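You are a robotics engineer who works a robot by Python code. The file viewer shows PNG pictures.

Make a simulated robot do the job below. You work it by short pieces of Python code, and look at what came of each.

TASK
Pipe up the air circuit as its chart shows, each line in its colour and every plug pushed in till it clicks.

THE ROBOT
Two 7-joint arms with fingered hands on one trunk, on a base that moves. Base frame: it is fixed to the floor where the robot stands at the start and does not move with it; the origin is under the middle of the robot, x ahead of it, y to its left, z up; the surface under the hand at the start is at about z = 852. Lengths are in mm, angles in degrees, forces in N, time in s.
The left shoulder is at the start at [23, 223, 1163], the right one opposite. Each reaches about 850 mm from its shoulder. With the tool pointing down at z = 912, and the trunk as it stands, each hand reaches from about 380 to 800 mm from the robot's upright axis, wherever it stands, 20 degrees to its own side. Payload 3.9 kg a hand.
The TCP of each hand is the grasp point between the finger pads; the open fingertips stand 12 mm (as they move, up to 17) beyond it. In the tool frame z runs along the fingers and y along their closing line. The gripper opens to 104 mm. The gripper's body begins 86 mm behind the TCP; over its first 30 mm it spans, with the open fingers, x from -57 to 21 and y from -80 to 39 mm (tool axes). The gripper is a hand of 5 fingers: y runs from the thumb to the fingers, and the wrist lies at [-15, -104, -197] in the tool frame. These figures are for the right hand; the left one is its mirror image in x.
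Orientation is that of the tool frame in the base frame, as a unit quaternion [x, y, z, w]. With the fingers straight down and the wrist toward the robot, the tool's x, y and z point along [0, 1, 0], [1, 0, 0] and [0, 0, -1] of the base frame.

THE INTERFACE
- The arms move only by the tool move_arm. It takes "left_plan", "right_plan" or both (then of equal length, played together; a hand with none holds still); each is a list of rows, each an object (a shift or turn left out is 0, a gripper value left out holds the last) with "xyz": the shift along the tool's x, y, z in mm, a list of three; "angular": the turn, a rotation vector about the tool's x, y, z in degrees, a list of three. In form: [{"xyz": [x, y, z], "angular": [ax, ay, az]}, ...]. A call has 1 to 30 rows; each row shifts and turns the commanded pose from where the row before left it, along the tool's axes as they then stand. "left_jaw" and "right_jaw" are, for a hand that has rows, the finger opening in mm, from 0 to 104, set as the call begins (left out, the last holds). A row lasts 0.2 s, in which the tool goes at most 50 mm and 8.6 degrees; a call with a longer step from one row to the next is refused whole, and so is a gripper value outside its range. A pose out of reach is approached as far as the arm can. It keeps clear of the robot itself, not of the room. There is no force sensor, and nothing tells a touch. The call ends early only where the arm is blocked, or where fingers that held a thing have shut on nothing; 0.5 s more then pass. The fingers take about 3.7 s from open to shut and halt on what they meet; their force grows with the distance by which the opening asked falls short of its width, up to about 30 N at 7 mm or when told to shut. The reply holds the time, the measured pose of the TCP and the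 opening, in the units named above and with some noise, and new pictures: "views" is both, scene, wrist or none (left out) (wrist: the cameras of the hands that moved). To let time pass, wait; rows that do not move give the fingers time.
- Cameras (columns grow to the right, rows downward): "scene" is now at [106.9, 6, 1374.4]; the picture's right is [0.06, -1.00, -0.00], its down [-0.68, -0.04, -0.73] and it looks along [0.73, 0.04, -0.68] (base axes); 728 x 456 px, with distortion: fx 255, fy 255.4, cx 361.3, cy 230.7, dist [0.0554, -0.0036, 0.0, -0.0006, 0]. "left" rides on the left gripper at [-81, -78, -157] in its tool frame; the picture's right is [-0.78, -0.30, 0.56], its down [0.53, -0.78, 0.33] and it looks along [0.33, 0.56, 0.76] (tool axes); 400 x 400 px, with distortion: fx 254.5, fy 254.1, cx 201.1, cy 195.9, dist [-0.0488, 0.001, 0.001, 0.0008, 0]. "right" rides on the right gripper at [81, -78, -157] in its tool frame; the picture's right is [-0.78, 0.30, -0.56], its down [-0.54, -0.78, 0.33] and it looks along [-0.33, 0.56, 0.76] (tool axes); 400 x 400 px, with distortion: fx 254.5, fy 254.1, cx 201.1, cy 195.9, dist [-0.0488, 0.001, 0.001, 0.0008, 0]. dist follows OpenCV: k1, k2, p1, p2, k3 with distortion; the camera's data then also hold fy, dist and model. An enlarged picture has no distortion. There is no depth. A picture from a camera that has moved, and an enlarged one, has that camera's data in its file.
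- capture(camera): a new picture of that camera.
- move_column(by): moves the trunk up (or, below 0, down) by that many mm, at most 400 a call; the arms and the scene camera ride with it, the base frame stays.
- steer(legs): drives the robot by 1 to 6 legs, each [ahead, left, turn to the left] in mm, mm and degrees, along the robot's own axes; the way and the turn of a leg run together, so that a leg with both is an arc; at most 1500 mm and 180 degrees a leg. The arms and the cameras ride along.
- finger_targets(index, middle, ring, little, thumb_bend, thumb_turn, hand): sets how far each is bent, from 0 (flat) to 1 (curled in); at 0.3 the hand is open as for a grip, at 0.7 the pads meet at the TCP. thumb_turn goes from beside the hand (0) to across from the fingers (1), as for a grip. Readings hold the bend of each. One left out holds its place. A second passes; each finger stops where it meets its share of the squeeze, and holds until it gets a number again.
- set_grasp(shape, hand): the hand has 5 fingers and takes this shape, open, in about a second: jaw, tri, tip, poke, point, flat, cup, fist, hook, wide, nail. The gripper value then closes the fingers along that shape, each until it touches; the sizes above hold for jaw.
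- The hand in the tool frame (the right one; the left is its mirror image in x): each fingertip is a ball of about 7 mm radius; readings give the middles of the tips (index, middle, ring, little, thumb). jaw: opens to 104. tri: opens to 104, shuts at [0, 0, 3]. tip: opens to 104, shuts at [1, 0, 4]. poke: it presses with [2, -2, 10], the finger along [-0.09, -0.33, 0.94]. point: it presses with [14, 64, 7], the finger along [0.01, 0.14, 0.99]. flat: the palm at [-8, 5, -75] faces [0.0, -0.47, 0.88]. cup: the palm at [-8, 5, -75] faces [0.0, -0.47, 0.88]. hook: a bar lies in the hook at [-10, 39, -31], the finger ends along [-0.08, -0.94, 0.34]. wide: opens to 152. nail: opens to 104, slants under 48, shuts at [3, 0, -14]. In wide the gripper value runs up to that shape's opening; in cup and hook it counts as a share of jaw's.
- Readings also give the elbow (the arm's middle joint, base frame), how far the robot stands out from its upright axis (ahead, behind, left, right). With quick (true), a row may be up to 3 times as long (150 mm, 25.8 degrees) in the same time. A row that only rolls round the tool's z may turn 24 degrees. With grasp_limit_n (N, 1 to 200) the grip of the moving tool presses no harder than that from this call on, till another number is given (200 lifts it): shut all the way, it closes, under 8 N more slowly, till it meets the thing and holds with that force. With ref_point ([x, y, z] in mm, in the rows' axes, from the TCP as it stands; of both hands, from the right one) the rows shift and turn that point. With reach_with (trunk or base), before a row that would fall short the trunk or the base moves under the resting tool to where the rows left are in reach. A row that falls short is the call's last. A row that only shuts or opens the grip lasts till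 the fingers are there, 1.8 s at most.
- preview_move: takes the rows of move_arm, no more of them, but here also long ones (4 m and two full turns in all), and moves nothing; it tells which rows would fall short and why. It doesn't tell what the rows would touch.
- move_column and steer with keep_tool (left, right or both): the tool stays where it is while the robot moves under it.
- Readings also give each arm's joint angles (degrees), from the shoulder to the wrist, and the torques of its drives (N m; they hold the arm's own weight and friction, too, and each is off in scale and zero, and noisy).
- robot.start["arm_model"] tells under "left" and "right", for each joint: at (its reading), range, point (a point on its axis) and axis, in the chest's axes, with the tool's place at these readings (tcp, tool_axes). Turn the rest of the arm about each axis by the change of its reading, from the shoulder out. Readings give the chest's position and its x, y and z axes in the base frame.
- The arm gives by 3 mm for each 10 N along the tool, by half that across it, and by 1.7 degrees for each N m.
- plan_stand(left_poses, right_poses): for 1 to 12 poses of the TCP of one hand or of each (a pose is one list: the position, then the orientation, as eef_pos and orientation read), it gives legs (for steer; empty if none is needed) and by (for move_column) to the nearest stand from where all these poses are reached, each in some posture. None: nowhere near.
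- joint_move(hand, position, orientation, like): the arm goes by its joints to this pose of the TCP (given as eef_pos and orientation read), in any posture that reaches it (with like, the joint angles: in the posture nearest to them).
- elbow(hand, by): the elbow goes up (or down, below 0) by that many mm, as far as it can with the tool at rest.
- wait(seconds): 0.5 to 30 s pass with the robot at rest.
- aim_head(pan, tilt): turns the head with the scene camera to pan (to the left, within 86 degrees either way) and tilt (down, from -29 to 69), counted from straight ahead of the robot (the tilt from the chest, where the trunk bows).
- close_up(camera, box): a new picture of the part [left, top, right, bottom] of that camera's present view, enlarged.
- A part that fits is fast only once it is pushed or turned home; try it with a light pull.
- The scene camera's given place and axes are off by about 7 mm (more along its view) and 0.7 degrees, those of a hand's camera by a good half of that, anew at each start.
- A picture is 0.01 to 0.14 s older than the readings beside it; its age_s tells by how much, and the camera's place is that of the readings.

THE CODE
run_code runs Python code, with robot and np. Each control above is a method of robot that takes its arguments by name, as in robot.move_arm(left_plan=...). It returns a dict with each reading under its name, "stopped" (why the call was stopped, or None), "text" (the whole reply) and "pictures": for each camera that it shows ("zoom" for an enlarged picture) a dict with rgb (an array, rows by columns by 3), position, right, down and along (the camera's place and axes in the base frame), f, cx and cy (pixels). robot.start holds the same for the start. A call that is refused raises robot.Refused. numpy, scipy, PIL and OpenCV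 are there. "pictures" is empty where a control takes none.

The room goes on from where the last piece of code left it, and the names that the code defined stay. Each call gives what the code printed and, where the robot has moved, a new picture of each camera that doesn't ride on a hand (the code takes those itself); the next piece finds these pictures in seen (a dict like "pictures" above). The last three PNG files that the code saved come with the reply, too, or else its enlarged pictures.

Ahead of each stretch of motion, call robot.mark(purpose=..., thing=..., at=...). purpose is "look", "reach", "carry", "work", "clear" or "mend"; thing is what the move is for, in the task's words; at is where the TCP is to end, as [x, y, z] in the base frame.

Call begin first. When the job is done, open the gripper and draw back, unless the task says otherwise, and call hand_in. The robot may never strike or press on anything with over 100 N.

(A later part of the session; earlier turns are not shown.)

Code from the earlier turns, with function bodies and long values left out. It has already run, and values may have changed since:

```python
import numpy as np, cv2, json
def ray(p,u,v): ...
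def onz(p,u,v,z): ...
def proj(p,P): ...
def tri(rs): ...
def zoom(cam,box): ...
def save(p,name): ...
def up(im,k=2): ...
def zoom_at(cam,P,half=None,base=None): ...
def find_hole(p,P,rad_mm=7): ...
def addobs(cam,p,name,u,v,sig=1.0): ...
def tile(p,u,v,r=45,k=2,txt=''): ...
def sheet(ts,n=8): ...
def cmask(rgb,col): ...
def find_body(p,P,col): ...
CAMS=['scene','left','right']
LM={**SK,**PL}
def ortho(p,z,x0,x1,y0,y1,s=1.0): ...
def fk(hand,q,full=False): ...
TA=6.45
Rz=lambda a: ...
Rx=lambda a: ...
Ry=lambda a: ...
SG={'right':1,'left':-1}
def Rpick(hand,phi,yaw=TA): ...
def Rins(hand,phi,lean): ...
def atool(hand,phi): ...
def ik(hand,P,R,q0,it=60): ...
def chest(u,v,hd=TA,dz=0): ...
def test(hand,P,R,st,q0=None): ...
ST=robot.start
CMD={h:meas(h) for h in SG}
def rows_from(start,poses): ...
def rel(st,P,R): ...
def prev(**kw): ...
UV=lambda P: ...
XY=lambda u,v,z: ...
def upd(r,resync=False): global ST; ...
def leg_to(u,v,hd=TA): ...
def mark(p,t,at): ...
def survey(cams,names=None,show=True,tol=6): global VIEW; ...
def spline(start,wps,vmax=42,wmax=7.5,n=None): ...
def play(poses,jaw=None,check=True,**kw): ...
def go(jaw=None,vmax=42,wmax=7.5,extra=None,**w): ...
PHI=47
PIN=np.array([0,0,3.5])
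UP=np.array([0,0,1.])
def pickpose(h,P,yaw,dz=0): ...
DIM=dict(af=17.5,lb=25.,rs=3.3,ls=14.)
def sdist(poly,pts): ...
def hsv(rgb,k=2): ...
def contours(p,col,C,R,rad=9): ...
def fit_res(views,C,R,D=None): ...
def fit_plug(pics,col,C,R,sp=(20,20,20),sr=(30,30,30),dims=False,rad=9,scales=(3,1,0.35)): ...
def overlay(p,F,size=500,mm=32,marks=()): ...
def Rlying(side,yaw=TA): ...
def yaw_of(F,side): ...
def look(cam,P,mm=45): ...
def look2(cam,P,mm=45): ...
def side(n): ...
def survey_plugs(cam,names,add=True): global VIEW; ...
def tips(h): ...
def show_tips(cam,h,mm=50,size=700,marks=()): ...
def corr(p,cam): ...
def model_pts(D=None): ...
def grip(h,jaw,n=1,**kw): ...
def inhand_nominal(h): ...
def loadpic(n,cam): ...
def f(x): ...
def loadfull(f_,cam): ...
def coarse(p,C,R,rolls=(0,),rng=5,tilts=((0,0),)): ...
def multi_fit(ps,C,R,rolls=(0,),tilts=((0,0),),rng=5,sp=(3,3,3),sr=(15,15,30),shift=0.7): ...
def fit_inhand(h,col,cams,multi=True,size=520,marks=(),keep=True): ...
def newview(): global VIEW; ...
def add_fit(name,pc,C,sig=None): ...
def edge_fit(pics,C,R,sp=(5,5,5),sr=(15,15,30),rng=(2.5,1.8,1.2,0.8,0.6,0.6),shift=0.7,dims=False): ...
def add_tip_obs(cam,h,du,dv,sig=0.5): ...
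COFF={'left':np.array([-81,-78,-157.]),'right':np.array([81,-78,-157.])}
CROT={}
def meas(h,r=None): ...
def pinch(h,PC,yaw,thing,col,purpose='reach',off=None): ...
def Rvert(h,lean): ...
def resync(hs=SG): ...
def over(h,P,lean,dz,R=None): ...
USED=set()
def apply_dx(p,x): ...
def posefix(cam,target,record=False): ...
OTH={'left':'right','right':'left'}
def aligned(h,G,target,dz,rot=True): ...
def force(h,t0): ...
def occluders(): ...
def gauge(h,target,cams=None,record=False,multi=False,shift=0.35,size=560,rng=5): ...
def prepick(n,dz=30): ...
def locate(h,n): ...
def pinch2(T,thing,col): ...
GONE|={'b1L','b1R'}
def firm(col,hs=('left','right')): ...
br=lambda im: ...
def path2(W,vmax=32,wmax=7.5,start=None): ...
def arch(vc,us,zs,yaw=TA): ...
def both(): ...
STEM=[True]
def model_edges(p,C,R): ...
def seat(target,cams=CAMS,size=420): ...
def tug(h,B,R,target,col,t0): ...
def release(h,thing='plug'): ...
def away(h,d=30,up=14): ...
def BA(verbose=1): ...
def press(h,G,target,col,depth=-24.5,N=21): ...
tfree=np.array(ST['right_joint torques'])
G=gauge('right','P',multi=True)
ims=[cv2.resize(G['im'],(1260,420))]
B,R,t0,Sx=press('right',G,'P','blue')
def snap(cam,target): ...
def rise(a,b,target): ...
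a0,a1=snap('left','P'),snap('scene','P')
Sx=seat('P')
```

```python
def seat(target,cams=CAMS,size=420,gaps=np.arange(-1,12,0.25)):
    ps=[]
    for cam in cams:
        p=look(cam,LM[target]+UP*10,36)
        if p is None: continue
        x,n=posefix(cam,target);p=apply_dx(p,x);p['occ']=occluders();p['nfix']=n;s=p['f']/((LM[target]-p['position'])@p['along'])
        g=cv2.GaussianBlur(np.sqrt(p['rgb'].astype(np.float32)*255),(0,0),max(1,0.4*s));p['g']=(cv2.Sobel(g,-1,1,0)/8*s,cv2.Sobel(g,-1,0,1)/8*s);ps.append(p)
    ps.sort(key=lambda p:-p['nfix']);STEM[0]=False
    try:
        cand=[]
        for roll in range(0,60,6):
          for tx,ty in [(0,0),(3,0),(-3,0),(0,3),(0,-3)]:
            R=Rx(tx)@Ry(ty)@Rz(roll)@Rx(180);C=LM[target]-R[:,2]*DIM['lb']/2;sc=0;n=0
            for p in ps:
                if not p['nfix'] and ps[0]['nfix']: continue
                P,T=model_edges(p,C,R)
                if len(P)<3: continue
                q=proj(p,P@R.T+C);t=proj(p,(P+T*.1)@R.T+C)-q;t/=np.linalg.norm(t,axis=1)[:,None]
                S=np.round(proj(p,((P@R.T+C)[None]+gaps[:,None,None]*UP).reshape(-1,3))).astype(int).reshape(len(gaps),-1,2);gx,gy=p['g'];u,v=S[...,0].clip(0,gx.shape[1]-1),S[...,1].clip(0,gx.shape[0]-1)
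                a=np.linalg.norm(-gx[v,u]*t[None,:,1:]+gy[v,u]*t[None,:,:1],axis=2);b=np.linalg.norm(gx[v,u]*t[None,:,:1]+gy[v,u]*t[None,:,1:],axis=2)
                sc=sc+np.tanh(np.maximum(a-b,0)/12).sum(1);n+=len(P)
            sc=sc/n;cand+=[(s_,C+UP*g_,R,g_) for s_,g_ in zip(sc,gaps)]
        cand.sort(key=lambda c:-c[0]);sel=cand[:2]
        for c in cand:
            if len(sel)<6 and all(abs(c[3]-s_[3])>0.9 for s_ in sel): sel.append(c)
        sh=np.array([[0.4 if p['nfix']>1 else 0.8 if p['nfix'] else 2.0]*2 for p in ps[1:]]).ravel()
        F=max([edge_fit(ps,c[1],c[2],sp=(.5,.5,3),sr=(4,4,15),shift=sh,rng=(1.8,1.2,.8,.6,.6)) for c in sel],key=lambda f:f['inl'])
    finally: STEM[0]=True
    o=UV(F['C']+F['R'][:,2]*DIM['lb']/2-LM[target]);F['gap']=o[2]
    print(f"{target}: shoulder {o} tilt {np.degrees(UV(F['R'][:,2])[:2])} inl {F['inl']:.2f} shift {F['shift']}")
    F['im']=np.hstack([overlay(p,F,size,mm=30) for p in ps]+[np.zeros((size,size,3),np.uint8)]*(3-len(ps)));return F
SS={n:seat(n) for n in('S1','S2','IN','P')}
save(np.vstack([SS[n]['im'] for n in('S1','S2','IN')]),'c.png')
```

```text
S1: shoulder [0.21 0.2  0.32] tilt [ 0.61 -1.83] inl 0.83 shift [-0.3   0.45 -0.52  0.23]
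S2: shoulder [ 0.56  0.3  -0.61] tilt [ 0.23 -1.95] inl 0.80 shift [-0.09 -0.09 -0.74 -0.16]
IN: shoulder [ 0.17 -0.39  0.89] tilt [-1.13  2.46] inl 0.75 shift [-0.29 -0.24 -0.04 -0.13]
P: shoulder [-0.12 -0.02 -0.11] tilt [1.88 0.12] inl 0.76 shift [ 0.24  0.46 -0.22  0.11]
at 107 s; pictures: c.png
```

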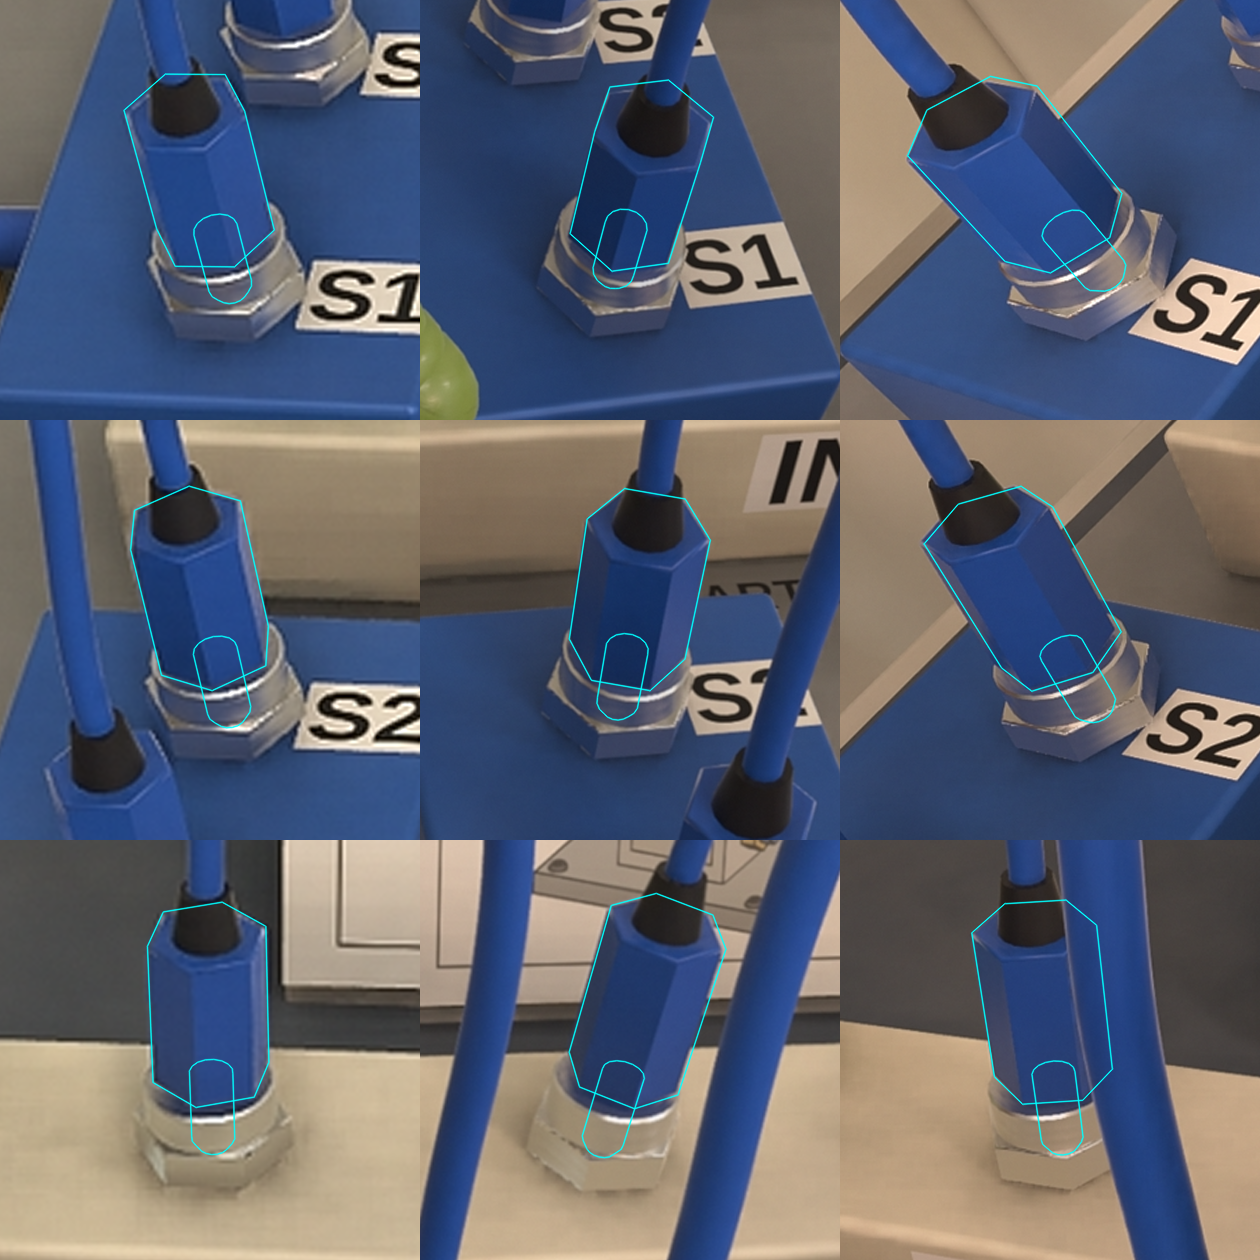

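```python
release('right','blue plug in P')
R=Rins('right',PHI,-8);e=(LM['IN']+UP*15+XY(0.3,-1.0,0)-R@PIN,R)
mark('mend','blue plug in IN',e[0])
play(path2(dict(right=[away('right',30,16),(XY(800,135,952),R),(e[0]+XY(3,-35,18),R),e]),28))
def tipcheck(h,target):
    ps=[apply_dx(look(c,LM[target]+UP*14,40),posefix(c,target)[0]) for c in (h,OTH[h],'scene')]
    return np.hstack([overlay(p,SS[target],500,mm=36) for p in ps])
print(UV(tips('right')[[0,4]].mean(0)-LM['IN']))
save(tipcheck('right','IN'),'a.png')
```

```text
t=108.4 right at [707.76 237.36 923.01] err [ 1.16 -1.31  0.69] rot [ 0.   -0.02  0.03] w=33.5 tips [0.0, 24.0, 2.9] [0.2, -25.9, 2.9]
Traceback (most recent call last):
  File "code63", line 5, in <module>
    play(path2(dict(right=[away('right',30,16),(XY(800,135,952),R),(e[0]+XY(3,-35,18),R),e]),28))
    ~~~~^^^^^^^^^^^^^^^^^^^^^^^^^^^^^^^^^^^^^^^^^^^^^^^^^^^^^^^^^^^^^^^^^^^^^^^^^^^^^^^^^^^^^^^^^
  File "code13", line 18, in play
    if 'every row is in reach' not in t: raise RuntimeError(t)
                                         ^^^^^^^^^^^^^^^^^^^^^
RuntimeError: right hand would fall short: row 11 (row 11: joint 7 at its end (1 is at the shoulder); short by 10.0 mm and 0.0 degrees; the last pose is in reach with the trunk moved by -150.0 mm; with reach_with the robot looks for a place from which the rows are in reach)
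right fingertips at the last pose, as now bent (base frame): [[842.0, 338.0, 922.0], [826.0, 287.0, 958.0], [828.0, 270.0, 952.0], [830.0, 257.0, 948.0], [794.0, 325.0, 922.0]]
at 108 s; pictures: scene
```

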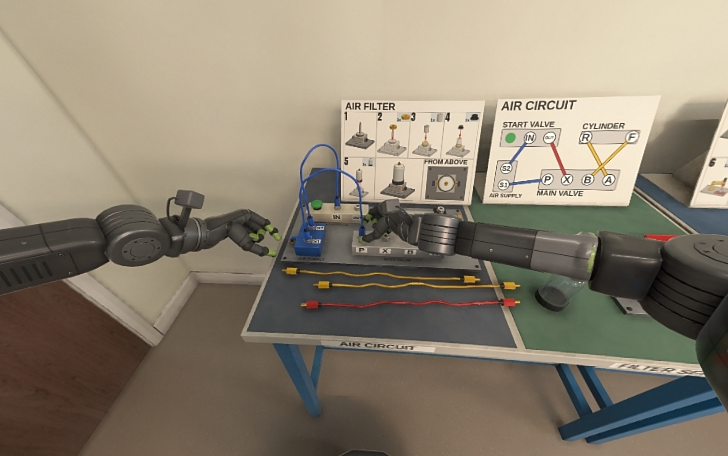

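```python
print(ST['right_joint angles'])
def ok(ps):
    t=robot.preview_move(**{h+'_plan':rows_from(CMD[h],v[:30] if len(v)<=30 else v[1::2]+[v[-1]]) for h,v in ps.items()})['text'].split('\n')[0];return t
for phi,lean in [(47,-4),(47,0),(47,5),(40,-8),(40,-4),(40,0),(52,0)]:
    R=Rins('right',phi,lean);e=(LM['IN']+UP*15+XY(0.3,-1.0,0)-R@PIN,R)
    ps=path2(dict(right=[away('right',30,16),(XY(800,135,948),R),(e[0]+XY(3,-35,14),R),e]),28)
    print(phi,lean,ok({'right':ps['right']+[(e[0]-UP*9,R)]})[:150])
```

```text
[82.4, 29.6, -98.3, 91.7, -151.6, 28.3, -68.2]
47 -4 every row is in reach
47 0 every row is in reach
47 5 every row is in reach
40 -8 right hand would fall short: row 10 (row 10: joint 3, 4 at its end (1 is at the shoulder); short by 9.0 mm and 0.0 degrees; the last pose is in reach 
40 -4 every row is in reach
40 0 every row is in reach
52 0 every row is in reach
at 108 s; pictures: scene
```

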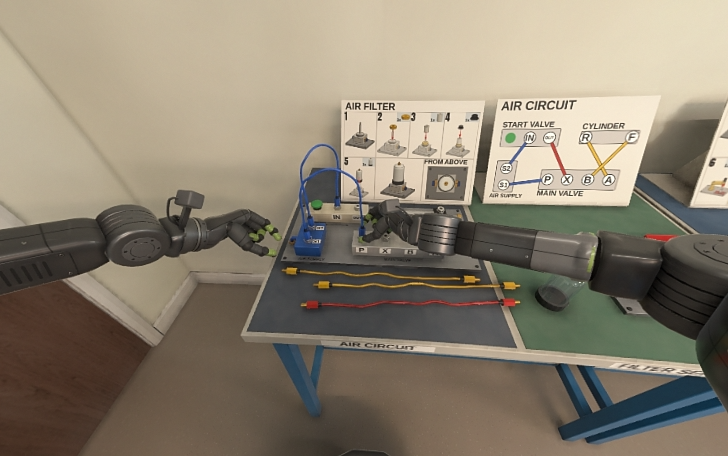

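```python
R=Rins('right',48,0);e=(LM['IN']+UP*15+XY(0.3,-1.0,0)-R@PIN,R)
mark('mend','blue plug in IN',e[0])
play(path2(dict(right=[away('right',30,16),(XY(800,135,948),R),(e[0]+XY(3,-35,14),R),e]),28),{'right':28})
def tipcheck(h,target):
    ps=[apply_dx(look(c,LM[target]+UP*14,40),posefix(c,target)[0]) for c in (h,OTH[h],'scene')]
    return np.hstack([overlay(p,SS[target],500,mm=36) for p in ps])
print(UV(tips('right')[[0,4]].mean(0)-LM['IN']))
save(tipcheck('right','IN'),'a.png');both()
```

```text
t=111.3 right at [819.58 330.   924.99] err [ 0.2  -0.99  0.44] rot [0.06 0.08 0.05] w=26.8 tips [-0.3, 20.8, 3.6] [0.7, -21.9, 2.6]
[-0.17 -2.12 15.87]
   right fix [0. 0. 0. 0. 0. 0.] {}
   left fix [ 0.83 -0.43 -1.49  0.06  0.03  0.02] {'OUT': 0.09, 'X': 0.18, 'B': 0.13, 'R': 0.07, 'F': 0.2}
   scene fix [-0.09 -0.    0.07 -0.   -0.    0.  ] {'OUT': 0.01, 'X': 0.03, 'B': 0.02, 'A': 0.08, 'R': 0.02}
at 111 s; pictures: scene, a.png, b.png
```

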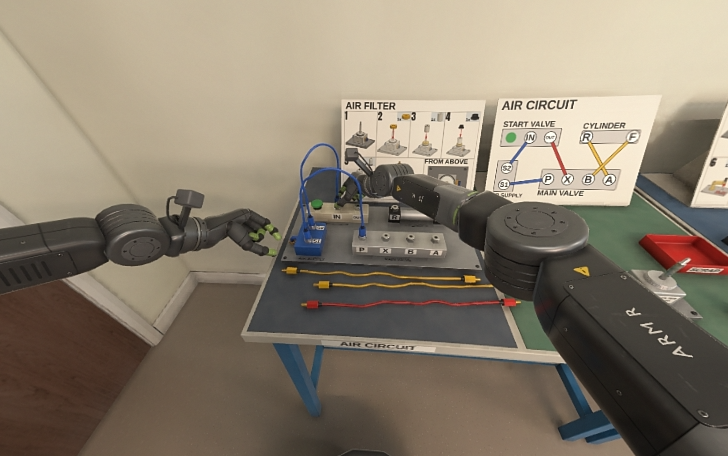

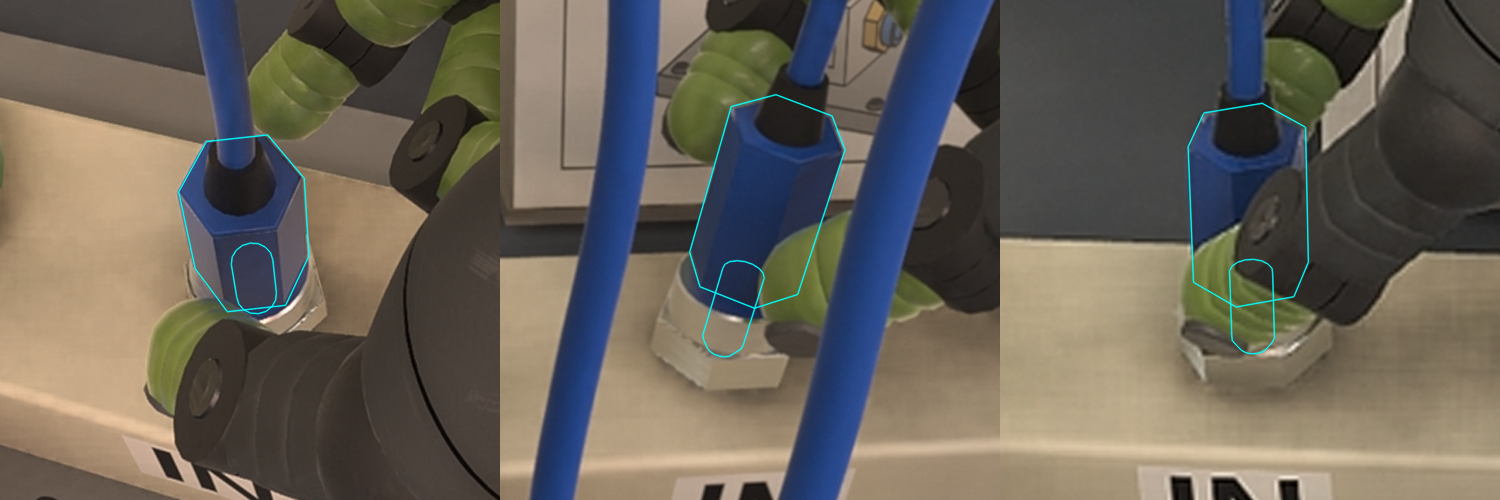

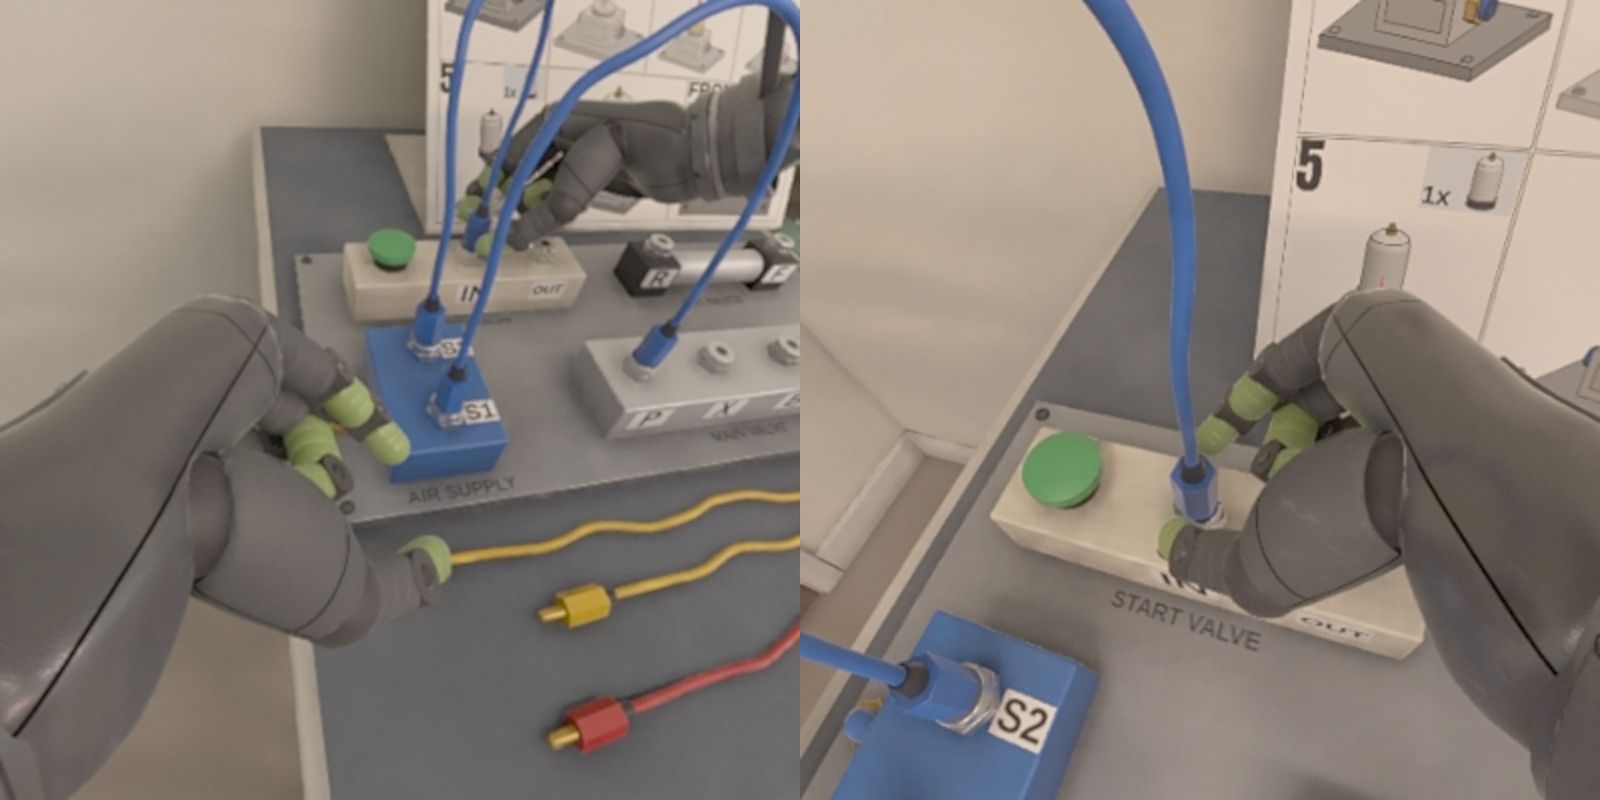

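```python
P,R=CMD['right'];P=P+XY(0,1.3,0)
mark('work','blue plug into IN',P-UP*1)
play({'right':[(P,R)]*3},{'right':0},grasp_limit_n=16)
tfree=np.array(ST['right_joint torques'])
play({'right':[(P-UP*z,R) for z in(3,7,10,11)]})
print(1000*force('right',tfree));Sx=seat('IN');save(Sx['im'],'a.png')
```

```text
t=112.4 right at [819.21 332.03 923.72] err [-0.03 -0.25 -0.83] rot [0.11 0.01 0.04] w=11.7 tips [1.2, 9.5, 4.2] [-0.7, -15.6, 3.0]
t=113.6 right at [820.37 330.25 921.04] err [ 1.13 -2.03  7.49] rot [ 0.45 -0.39  0.05] w=9.7 tips [1.5, 8.5, 4.0] [2.9, -15.6, 3.8]
[-0.85 -0.9  10.16]
   scene fix [-0.07 -0.01 -0.01  0.01 -0.   -0.01] {'OUT': 0.03, 'X': 0.07, 'B': 0.05, 'A': 0.04, 'R': 0.07}
   left fix [ 0.13 -0.35 -0.34  0.   -0.02 -0.03] {'OUT': 0.04, 'X': 0.19, 'B': 0.09, 'R': 0.06, 'F': 0.1}
   right fix [0. 0. 0. 0. 0. 0.] {}
IN: shoulder [-0.4  -0.13  0.15] tilt [-3.09  0.03] inl 0.84 shift [-0.26  0.11  0.94 -0.18]
at 114 s; pictures: scene, a.png
```

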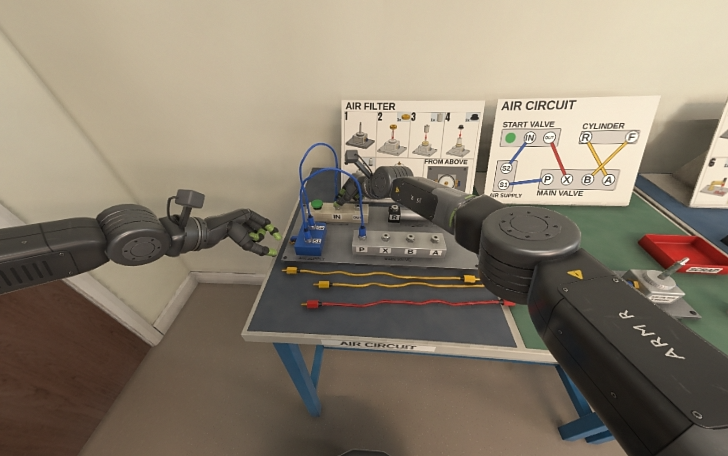

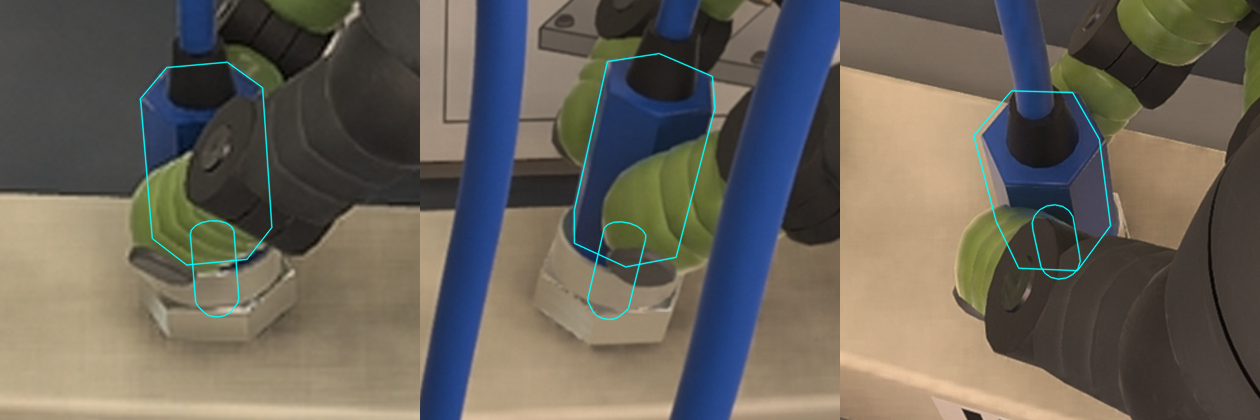

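```python
mark('work','light pull on the blue plug in IN',P)
play({'right':[(P+XY(u,0,z),R) for u,z in((-1.8,-11),(-1.5,-7),(-0.5,-2),(0,1.5))]})
print(1000*force('right',tfree));Sx=seat('IN');assert Sx['gap']<0.7
release('right','blue plug in IN')
eL,eR=prepick('rL'),prepick('rR')
mark('reach','plugs of the red line',prepick('rR',0)[0])
P,R=CMD['right'];PL_,RL_=CMD['left']
W=dict(right=[away('right',35,16),(XY(835,80,965),R),(XY(720,-70,975),Rpick('right',-5)),(eR[0]+XY(10,8,35),Rpick('right',38,10)),eR],
       left=[(PL_+XY(-5,0,0),RL_),(XY(605,325,958),Rpick('left',-25)),(XY(570,290,945),Rpick('left',10)),(eL[0]+XY(2,5,22),Rpick('left',40,10)),eL])
play(path2(W,40),{'left':26,'right':26})
Lr={h:locate(h,n) for h,n in(('left','rL'),('right','rR'))};both()
save(np.hstack([v[2] for v in Lr.values()]+[seat('IN',['scene'])['im'][:,:420]]),'a.png')
```

```text
t=114.9 right at [821.65 332.13 924.29] err [ 2.41 -0.15 -1.76] rot [-0.   -0.05  0.08] w=9.6 tips [1.5, 8.5, 4.0] [0.8, -15.0, 2.6]
[-1.04 -0.3  -4.06]
   scene fix [-0.11 -0.04  0.03  0.01 -0.   -0.01] {'OUT': 0.03, 'X': 0.08, 'B': 0.05, 'A': 0.05, 'R': 0.05}
   left fix [-0.38  0.28 -0.14 -0.    0.02  0.01] {'OUT': 0.03, 'X': 0.03, 'B': 0.1, 'R': 0.07, 'F': 0.1}
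   right fix [0. 0. 0. 0. 0. 0.] {}
IN: shoulder [ 0.06 -0.15 -0.62] tilt [-1.55  0.84] inl 0.75 shift [ 0.25 -0.14  0.78 -1.93]
t=116.2 right at [817.87 332.51 923.  ] err [ 0.82  0.48 -0.05] rot [ 0.16 -0.02  0.16] w=27.1 tips [-0.1, 22.7, 3.8] [-0.5, -23.4, 3.0]
t=121.2 right at [601.95 -97.81 892.36] err [ 0.22 -0.94  0.57] rot [0.04 0.21 0.04] w=24.4 tips [0.2, 21.2, 4.4] [0.2, -21.4, 2.7]
t=121.2 left at [522.14 317.14 892.62] err [-0.04 -0.84  0.84] rot [ 0.14 -0.01  0.17] w=25.4 tips [0.2, 19.9, 3.8] [0.0, -20.8, 3.5]
rL corr [ 1.27 -0.07 -2.31] yaw 10.7 inl 0.87
rR corr [-0.99 -0.01 -0.19] yaw 10.3 inl 0.87
   scene fix [-0.13 -0.03  0.06  0.    0.    0.  ] {'OUT': 0.02, 'X': 0.02, 'B': 0.07, 'A': 0.07, 'R': 0.03, 'F': 0.03}
IN: shoulder [-1.1  -0.32 -1.41] tilt [-7.72 -0.23] inl 0.82 shift []
at 121 s; pictures: scene, b.png, a.png
```

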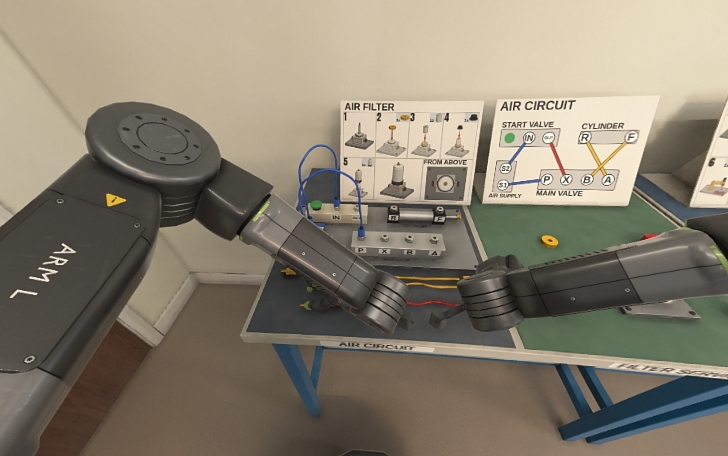

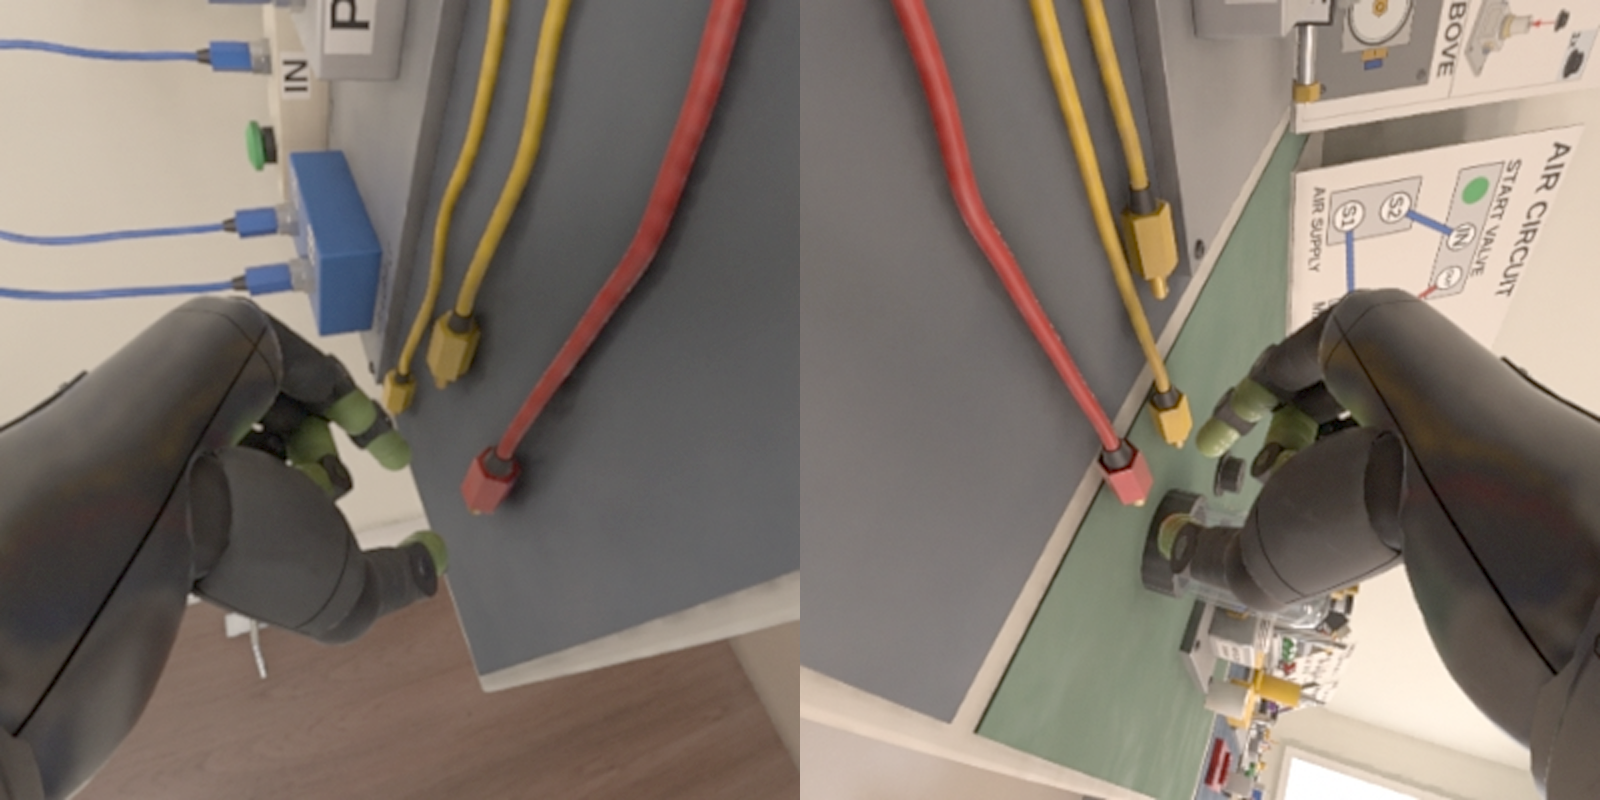

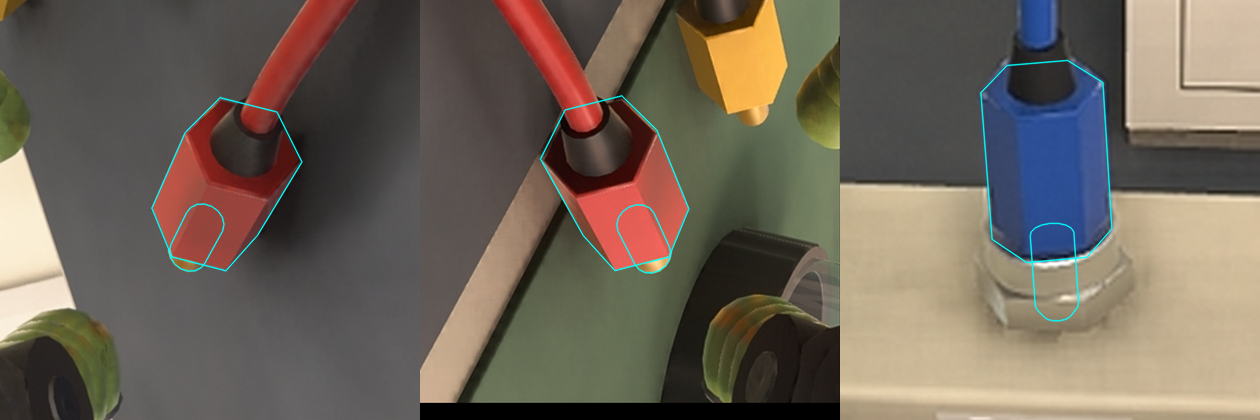

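```python
def sideview(cam,n,size=500):
    p=look(cam,LM[n]+UP*5,22)
    if p is None: return np.zeros((size,size,3),np.uint8)
    u,v=proj(p,LM[n]+UP*5)[0];d=proj(p,LM[n]+UP*6)[0]-[u,v];k=size/44/np.linalg.norm(d)
    M=cv2.getRotationMatrix2D((u,v),np.degrees(np.arctan2(d[0],-d[1])),k);M[:,2]+=[size/2-u,size/2-v]
    im=br(cv2.warpAffine(p['rgb'],M,(size,size),flags=cv2.INTER_CUBIC));cv2.putText(im,n,(5,25),0,.9,(0,0,0),2);return im
save(np.hstack([sideview('left',n) for n in('S1','S2','IN')]),'c.png')
ims=pinch2({h:v[:2] for h,v in Lr.items()},'plugs of the red line','r');GONE|={'rL','rR'}
save(br(np.hstack(ims)),'a.png')
```

```text
t=122.8 left at [524.07 319.05 862.18] err [0.22 0.95 1.69] rot [ 0.26 -0.1   0.07] w=25.6 tips [0.2, 19.9, 3.8] [1.7, -20.8, 2.7]
t=122.8 right at [603.14 -98.47 863.5 ] err [ 1.98 -1.52  3.01] rot [-0.06 -0.3  -0.04] w=24.5 tips [0.2, 21.2, 4.4] [-1.4, -21.1, 2.2]
t=124.1 left at [525.33 319.4  862.6 ] err [1.48 1.29 2.12] rot [ 0.31 -0.21  0.08] w=8.0 tips [-0.2, 13.2, 4.4] [-0.1, -14.5, 3.5]
t=124.1 right at [603.38 -96.8  863.38] err [2.22 0.15 2.9 ] rot [ 0.02 -0.62  0.17] w=7.7 tips [0.0, 14.1, 5.5] [-0.3, -13.9, 3.0]
t=125.3 left at [523.79 318.31 868.05] err [-0.05  0.21 -0.44] rot [0.21 0.11 0.19] w=8.6 tips [-0.8, 12.0, 5.4] [-0.1, -14.5, 3.5]
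t=125.3 right at [602.46 -98.28 868.02] err [ 1.29 -1.34 -0.47] rot [ 0.12 -0.04  0.08] w=7.3 tips [0.4, 12.2, 4.6] [-0.2, -15.1, 3.6]
left ['left'] c [-0.82  0.19  3.62] phi 42.4 skew -4.6 inl 0.85 116 shift [] 
   tips in plug frame [-2.07 11.76  0.27] [  1.53 -14.53   1.63] stem tip [516.76 344.99 867.13] axis [-0.266, 0.96, 0.083]
right ['right'] c [ 2.91 -0.27  4.88] phi 45.9 skew 2.0 inl 0.8 120 shift [] 
   tips in plug frame [ 0.52 12.55  1.97] [ -6.02 -13.95   0.74] stem tip [ 607.97 -124.88  863.  ] axis [0.214, -0.977, 0.017]
at 125 s; pictures: scene, c.png, a.png
```

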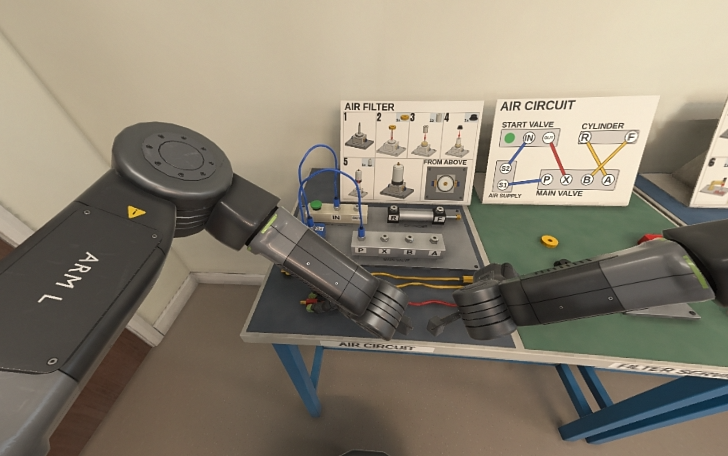

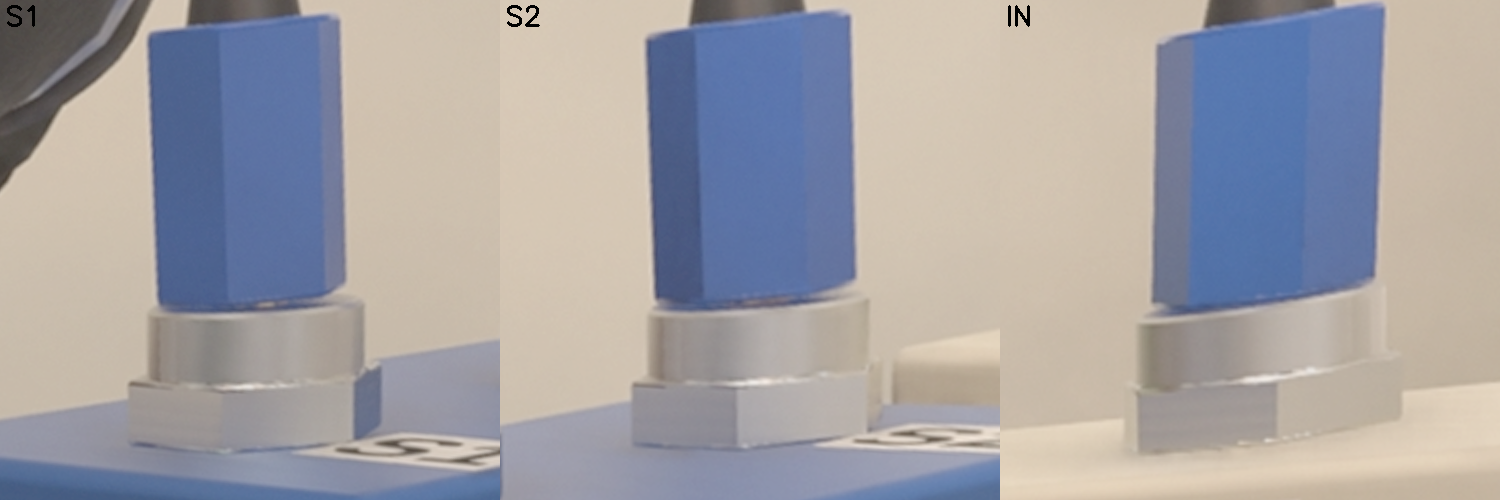

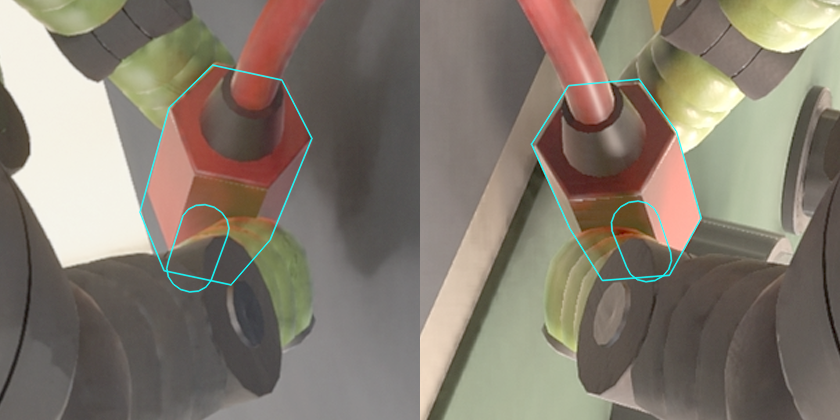

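```python
i0=show_tips('right','right',30,420)
mark('carry','red line',CMD['right'][0]+2*UP)
play({h:[(CMD[h][0]+UP*k,CMD[h][1]) for k in(.5,1,1.5,2)] for h in SG},{h:0 for h in SG},grasp_limit_n=12)
ims=[fit_inhand(h,'r',[h],size=420)['im'] for h in('left','right')]
save(br(np.hstack(ims+[i0,show_tips('right','right',30,420)])),'a.png')
```

```text
t=126.4 right at [602.75 -97.48 869.59] err [ 1.59 -0.53 -0.9 ] rot [0.12 0.03 0.14] w=8.4 tips [1.2, 12.0, 4.5] [0.2, -13.5, 3.2]
t=126.4 left at [525.55 317.35 870.46] err [ 1.71 -0.76 -0.03] rot [0.19 0.02 0.13] w=8.6 tips [-0.8, 12.0, 5.4] [-0.1, -14.5, 3.5]
left ['left'] c [-1.23  0.72  4.07] phi 43.3 skew -3.2 inl 0.84 120 shift [] 
   tips in plug frame [-1.81 11.21  0.6 ] [  2.72 -14.97   1.28] stem tip [519.67 344.38 868.54] axis [-0.242, 0.968, 0.069]
right ['right'] c [3.17 0.16 4.73] phi 46.0 skew 2.8 inl 0.81 109 shift [] 
   tips in plug frame [ 0.83 11.84  1.78] [ -5.91 -12.76   0.29] stem tip [ 609.02 -123.63  864.41] axis [0.23, -0.973, 0.015]
at 126 s; pictures: scene, a.png
```

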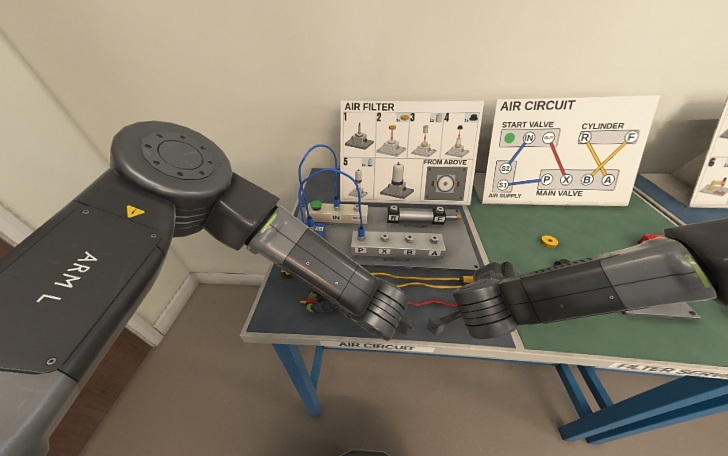

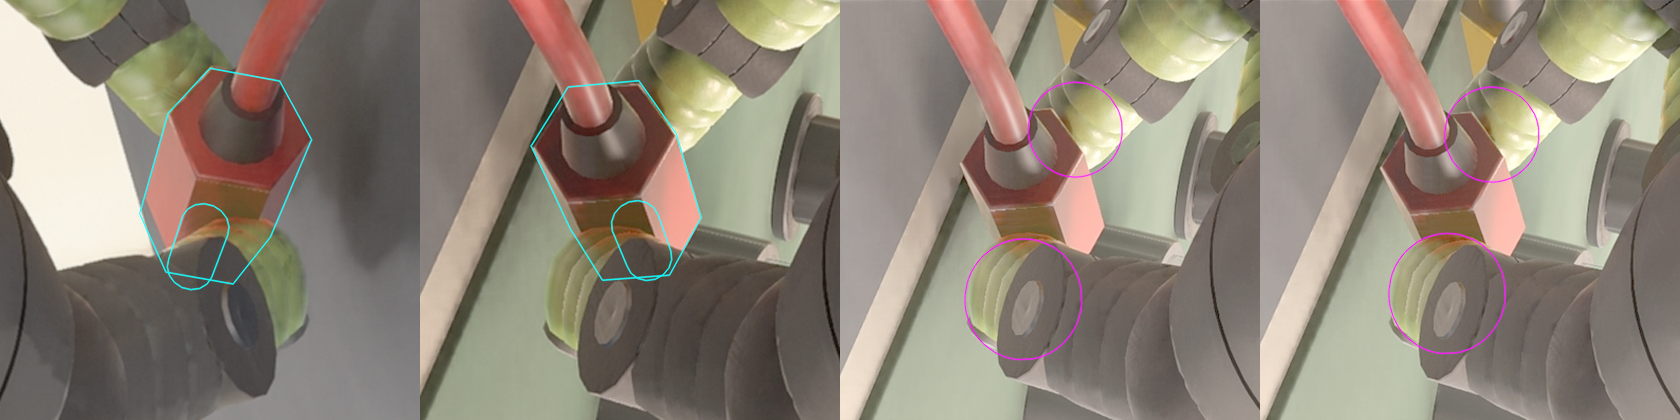

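```python
def plan_red(lam,lr):
    W=arch((47,35,15),(575,590,620),(905,938,965),10.7)
    eL=over('left',LM['X'],lam,9);eR=over('right',XY(750,-95,925),lr,0)
    W['left']+=[(eL[0]+XY(-30,-2,14),eL[1]),eL];W['right']+=[(eR[0]+XY(-15,-2,2),eR[1]),eR]
    for h in SG: W[h]=[(CMD[h][0]+UP*8,CMD[h][1])]+W[h]
    return path2(W,36,8.0),eL
for lam,lr in[(82,-20),(75,-20)]:
    ps,eL=plan_red(lam,lr);t=ok({'left':ps['left']+[(eL[0]-UP*34,eL[1])],'right':ps['right']+ps['right'][-1:]});print(lam,lr,len(ps['left']),t)
    if 'every' in t: break
assert 'every' in t
mark('carry','red plug to X',eL[0])
play(ps)
both()
G=gauge('left','X',cams=['right','left'],record=True,multi=True);save(G['im'],'a.png')
```

```text
82 -20 25 left hand would fall short: row 23 (row 23: joint 6, 7 at its end (1 is at the shoulder); short by 4.0 mm and 3.0 degrees; another posture of the arm reaches the last pose; with reach_with the robot looks for a place from which the rows are in reach)
75 -20 24 right hand would fall short: row 21, 22, 23, 24 (row 21: joint 7 at its end (1 is at the shoulder); short by 5.0 mm and 1.0 degrees; another posture of the arm reaches the last pose; with reach_with the robot looks for a place from which the rows are in reach)
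Traceback (most recent call last):
  File "code70", line 11, in <module>
    assert 'every' in t
           ^^^^^^^^^^^^
AssertionError
at 126 s; pictures: scene
```

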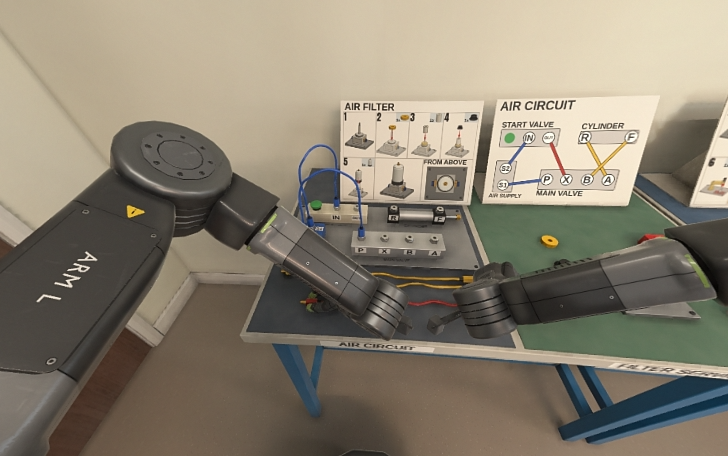

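```python
print(ST['left_joint angles'],ST['right_joint angles'])
for lam in(70,74,78,80):
    ps,eL=plan_red(lam,-10);print('L',lam,ok({'left':ps['left']+[(eL[0]-UP*34,eL[1])]})[:140])
    m,q,pts=test('left',*eL,(146,117,TA,0));print(m,q.round(),UV(pts[3]).round())
for lr in(0,-8,-12,-16):
    ps,eL=plan_red(75,lr);print('R',lr,ok({'right':ps['right']})[:140])
    m,q,pts=test('right',*ps['right'][-1],(146,117,TA,0));print(m,q.round(),UV(pts[3]).round())
```

```text
[102.0, 3.6, -128.4, 108.4, 62.5, -103.6, 96.3] [102.2, 35.2, -133.3, 121.0, -145.9, 95.3, -100.7]
L 70 every row is in reach
13 [  45.   -8.  -50.   86.  -30. -102.  123.] [397. 282. 936.]
L 74 every row is in reach
12 [  45.  -11.  -48.   83.  -34. -103.  124.] [394. 265. 937.]
L 78 every row is in reach
10 [  45.  -13.  -47.   80.  -37. -105.  125.] [393. 250. 942.]
L 80 every row is in reach
8 [  46.  -15.  -47.   78.  -38. -106.  126.] [392. 243. 944.]
R 0 every row is in reach
23 [  61.   49.  -53.   80.  -89.   49. -149.] [ 367. -345. 1056.]
R -8 every row is in reach
9 [  59.   44.  -44.   72.  -86.   59. -163.] [ 382. -323. 1039.]
R -12 every row is in reach
3 [  59.   40.  -40.   67.  -86.   65. -169.] [ 391. -309. 1034.]
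R -16 right hand would fall short: row 23, 24 (row 23: joint 7 at its end (1 is at the shoulder); short by 8.0 mm and 0.0 degrees; another posture
-8 [  60.   37.  -36.   63.  -87.   70. -172.] [ 402. -296. 1031.]
at 126 s; pictures: scene
```

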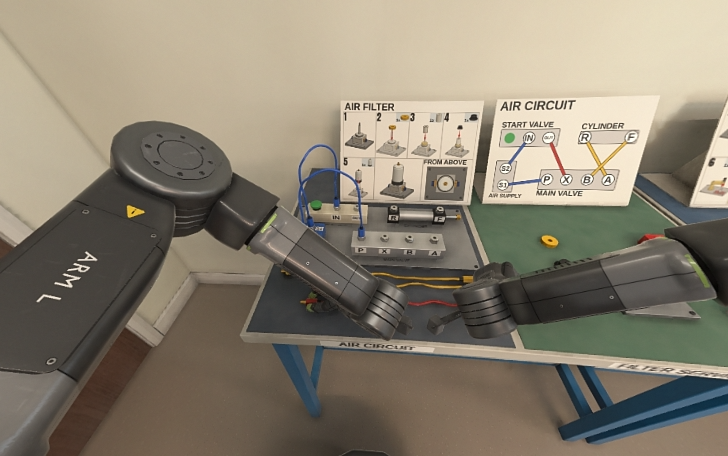

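```python
def campix(h,pose,P):
    c=CROT[h].T@(pose[1].T@(np.array(P)-pose[0])-COFF[h]);d=np.array(P)-pose[0]-pose[1]@COFF[h];e=UV(d)
    return (c[:2]/c[2]*254+[201,196]).round(),'az',round(np.degrees(np.arctan2(e[1],e[0]))),'el',round(np.degrees(np.arctan2(-e[2],np.hypot(*e[:2]))))
W=arch((47,35,15),(575,590,620),(905,938,965),10.7)
eL=over('left',LM['X'],74,9);eR=over('right',XY(718,-120,903),-6,0);print(campix('right',eR,LM['X']+UP*30))
assert campix('right',eR,LM['X']+UP*30)[0][0]>12
W['left']+=[(eL[0]+XY(-30,-2,14),eL[1]),eL];W['right']+=[(eR[0]+XY(-15,0,4),eR[1]),eR]
for h in SG: W[h]=[(CMD[h][0]+UP*8,CMD[h][1])]+W[h]
ps=path2(W,36,8.0);assert 'every' in ok(ps),ok(ps)
mark('carry','red plug to X',eL[0])
play(ps)
both()
G=gauge('left','X',cams=['right','left'],record=True,multi=True);save(G['im'],'a.png')
```

```text
(array([  7., 164.]), 'az', 75, 'el', 29)
Traceback (most recent call last):
  File "code72", line 7, in <module>
    assert campix('right',eR,LM['X']+UP*30)[0][0]>12
           ^^^^^^^^^^^^^^^^^^^^^^^^^^^^^^^^^^^^^^^^^
AssertionError
at 126 s; pictures: none, as the robot has not moved
```

```python
W=arch((47,35,15),(575,590,620),(905,938,965),10.7)
eL=over('left',LM['X'],74,9);eR=over('right',XY(700,-115,903),-7,0);print(campix('right',eR,LM['X']+UP*30))
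W['left']+=[(eL[0]+XY(-30,-2,14),eL[1]),eL];W['right']+=[(eR[0]+XY(-12,0,4),eR[1]),eR]
for h in SG: W[h]=[(CMD[h][0]+UP*8,CMD[h][1])]+W[h]
ps=path2(W,36,8.0);assert 'every' in ok(ps),ok(ps)
mark('carry','red plug to X',eL[0])
play(ps)
both()
G=gauge('left','X',cams=['right','left'],record=True,multi=True);save(G['im'],'a.png')
```

```text
(array([ 26., 151.]), 'az', 72, 'el', 29)
t=131.7 right at [710.79 -42.11 929.65] err [ 1.1  -1.03  0.29] rot [0.   0.2  0.07] w=9.1 tips [0.8, 11.8, 5.2] [1.2, -12.9, 2.6]
t=131.7 left at [711.43 181.92 944.28] err [0.17 0.55 1.34] rot [ 0.33 -0.1   0.07] w=6.9 tips [-1.1, 10.9, 4.3] [-1.1, -14.7, 3.1]
   right fix [ 1.   -0.1  -0.2  -0.03 -0.05 -0.05] {'OUT': 0.05, 'X': 0.01, 'B': 0.05, 'A': 0.08, 'F': 0.09}
   left fix [ 1.53 -2.12 -0.33 -0.08 -0.01  0.03] {'OUT': 0.12, 'B': 0.11, 'R': 0.07}
left->X: tip off (u,v,z) [ 3.42 -0.4  10.37] tilt [3.71 2.09] inl [0.78, 0.79, 0.78, 0.78] shift [0.27 0.12] c [-2.63 -0.65  5.51]
at 132 s; pictures: scene, b.png, a.png
```

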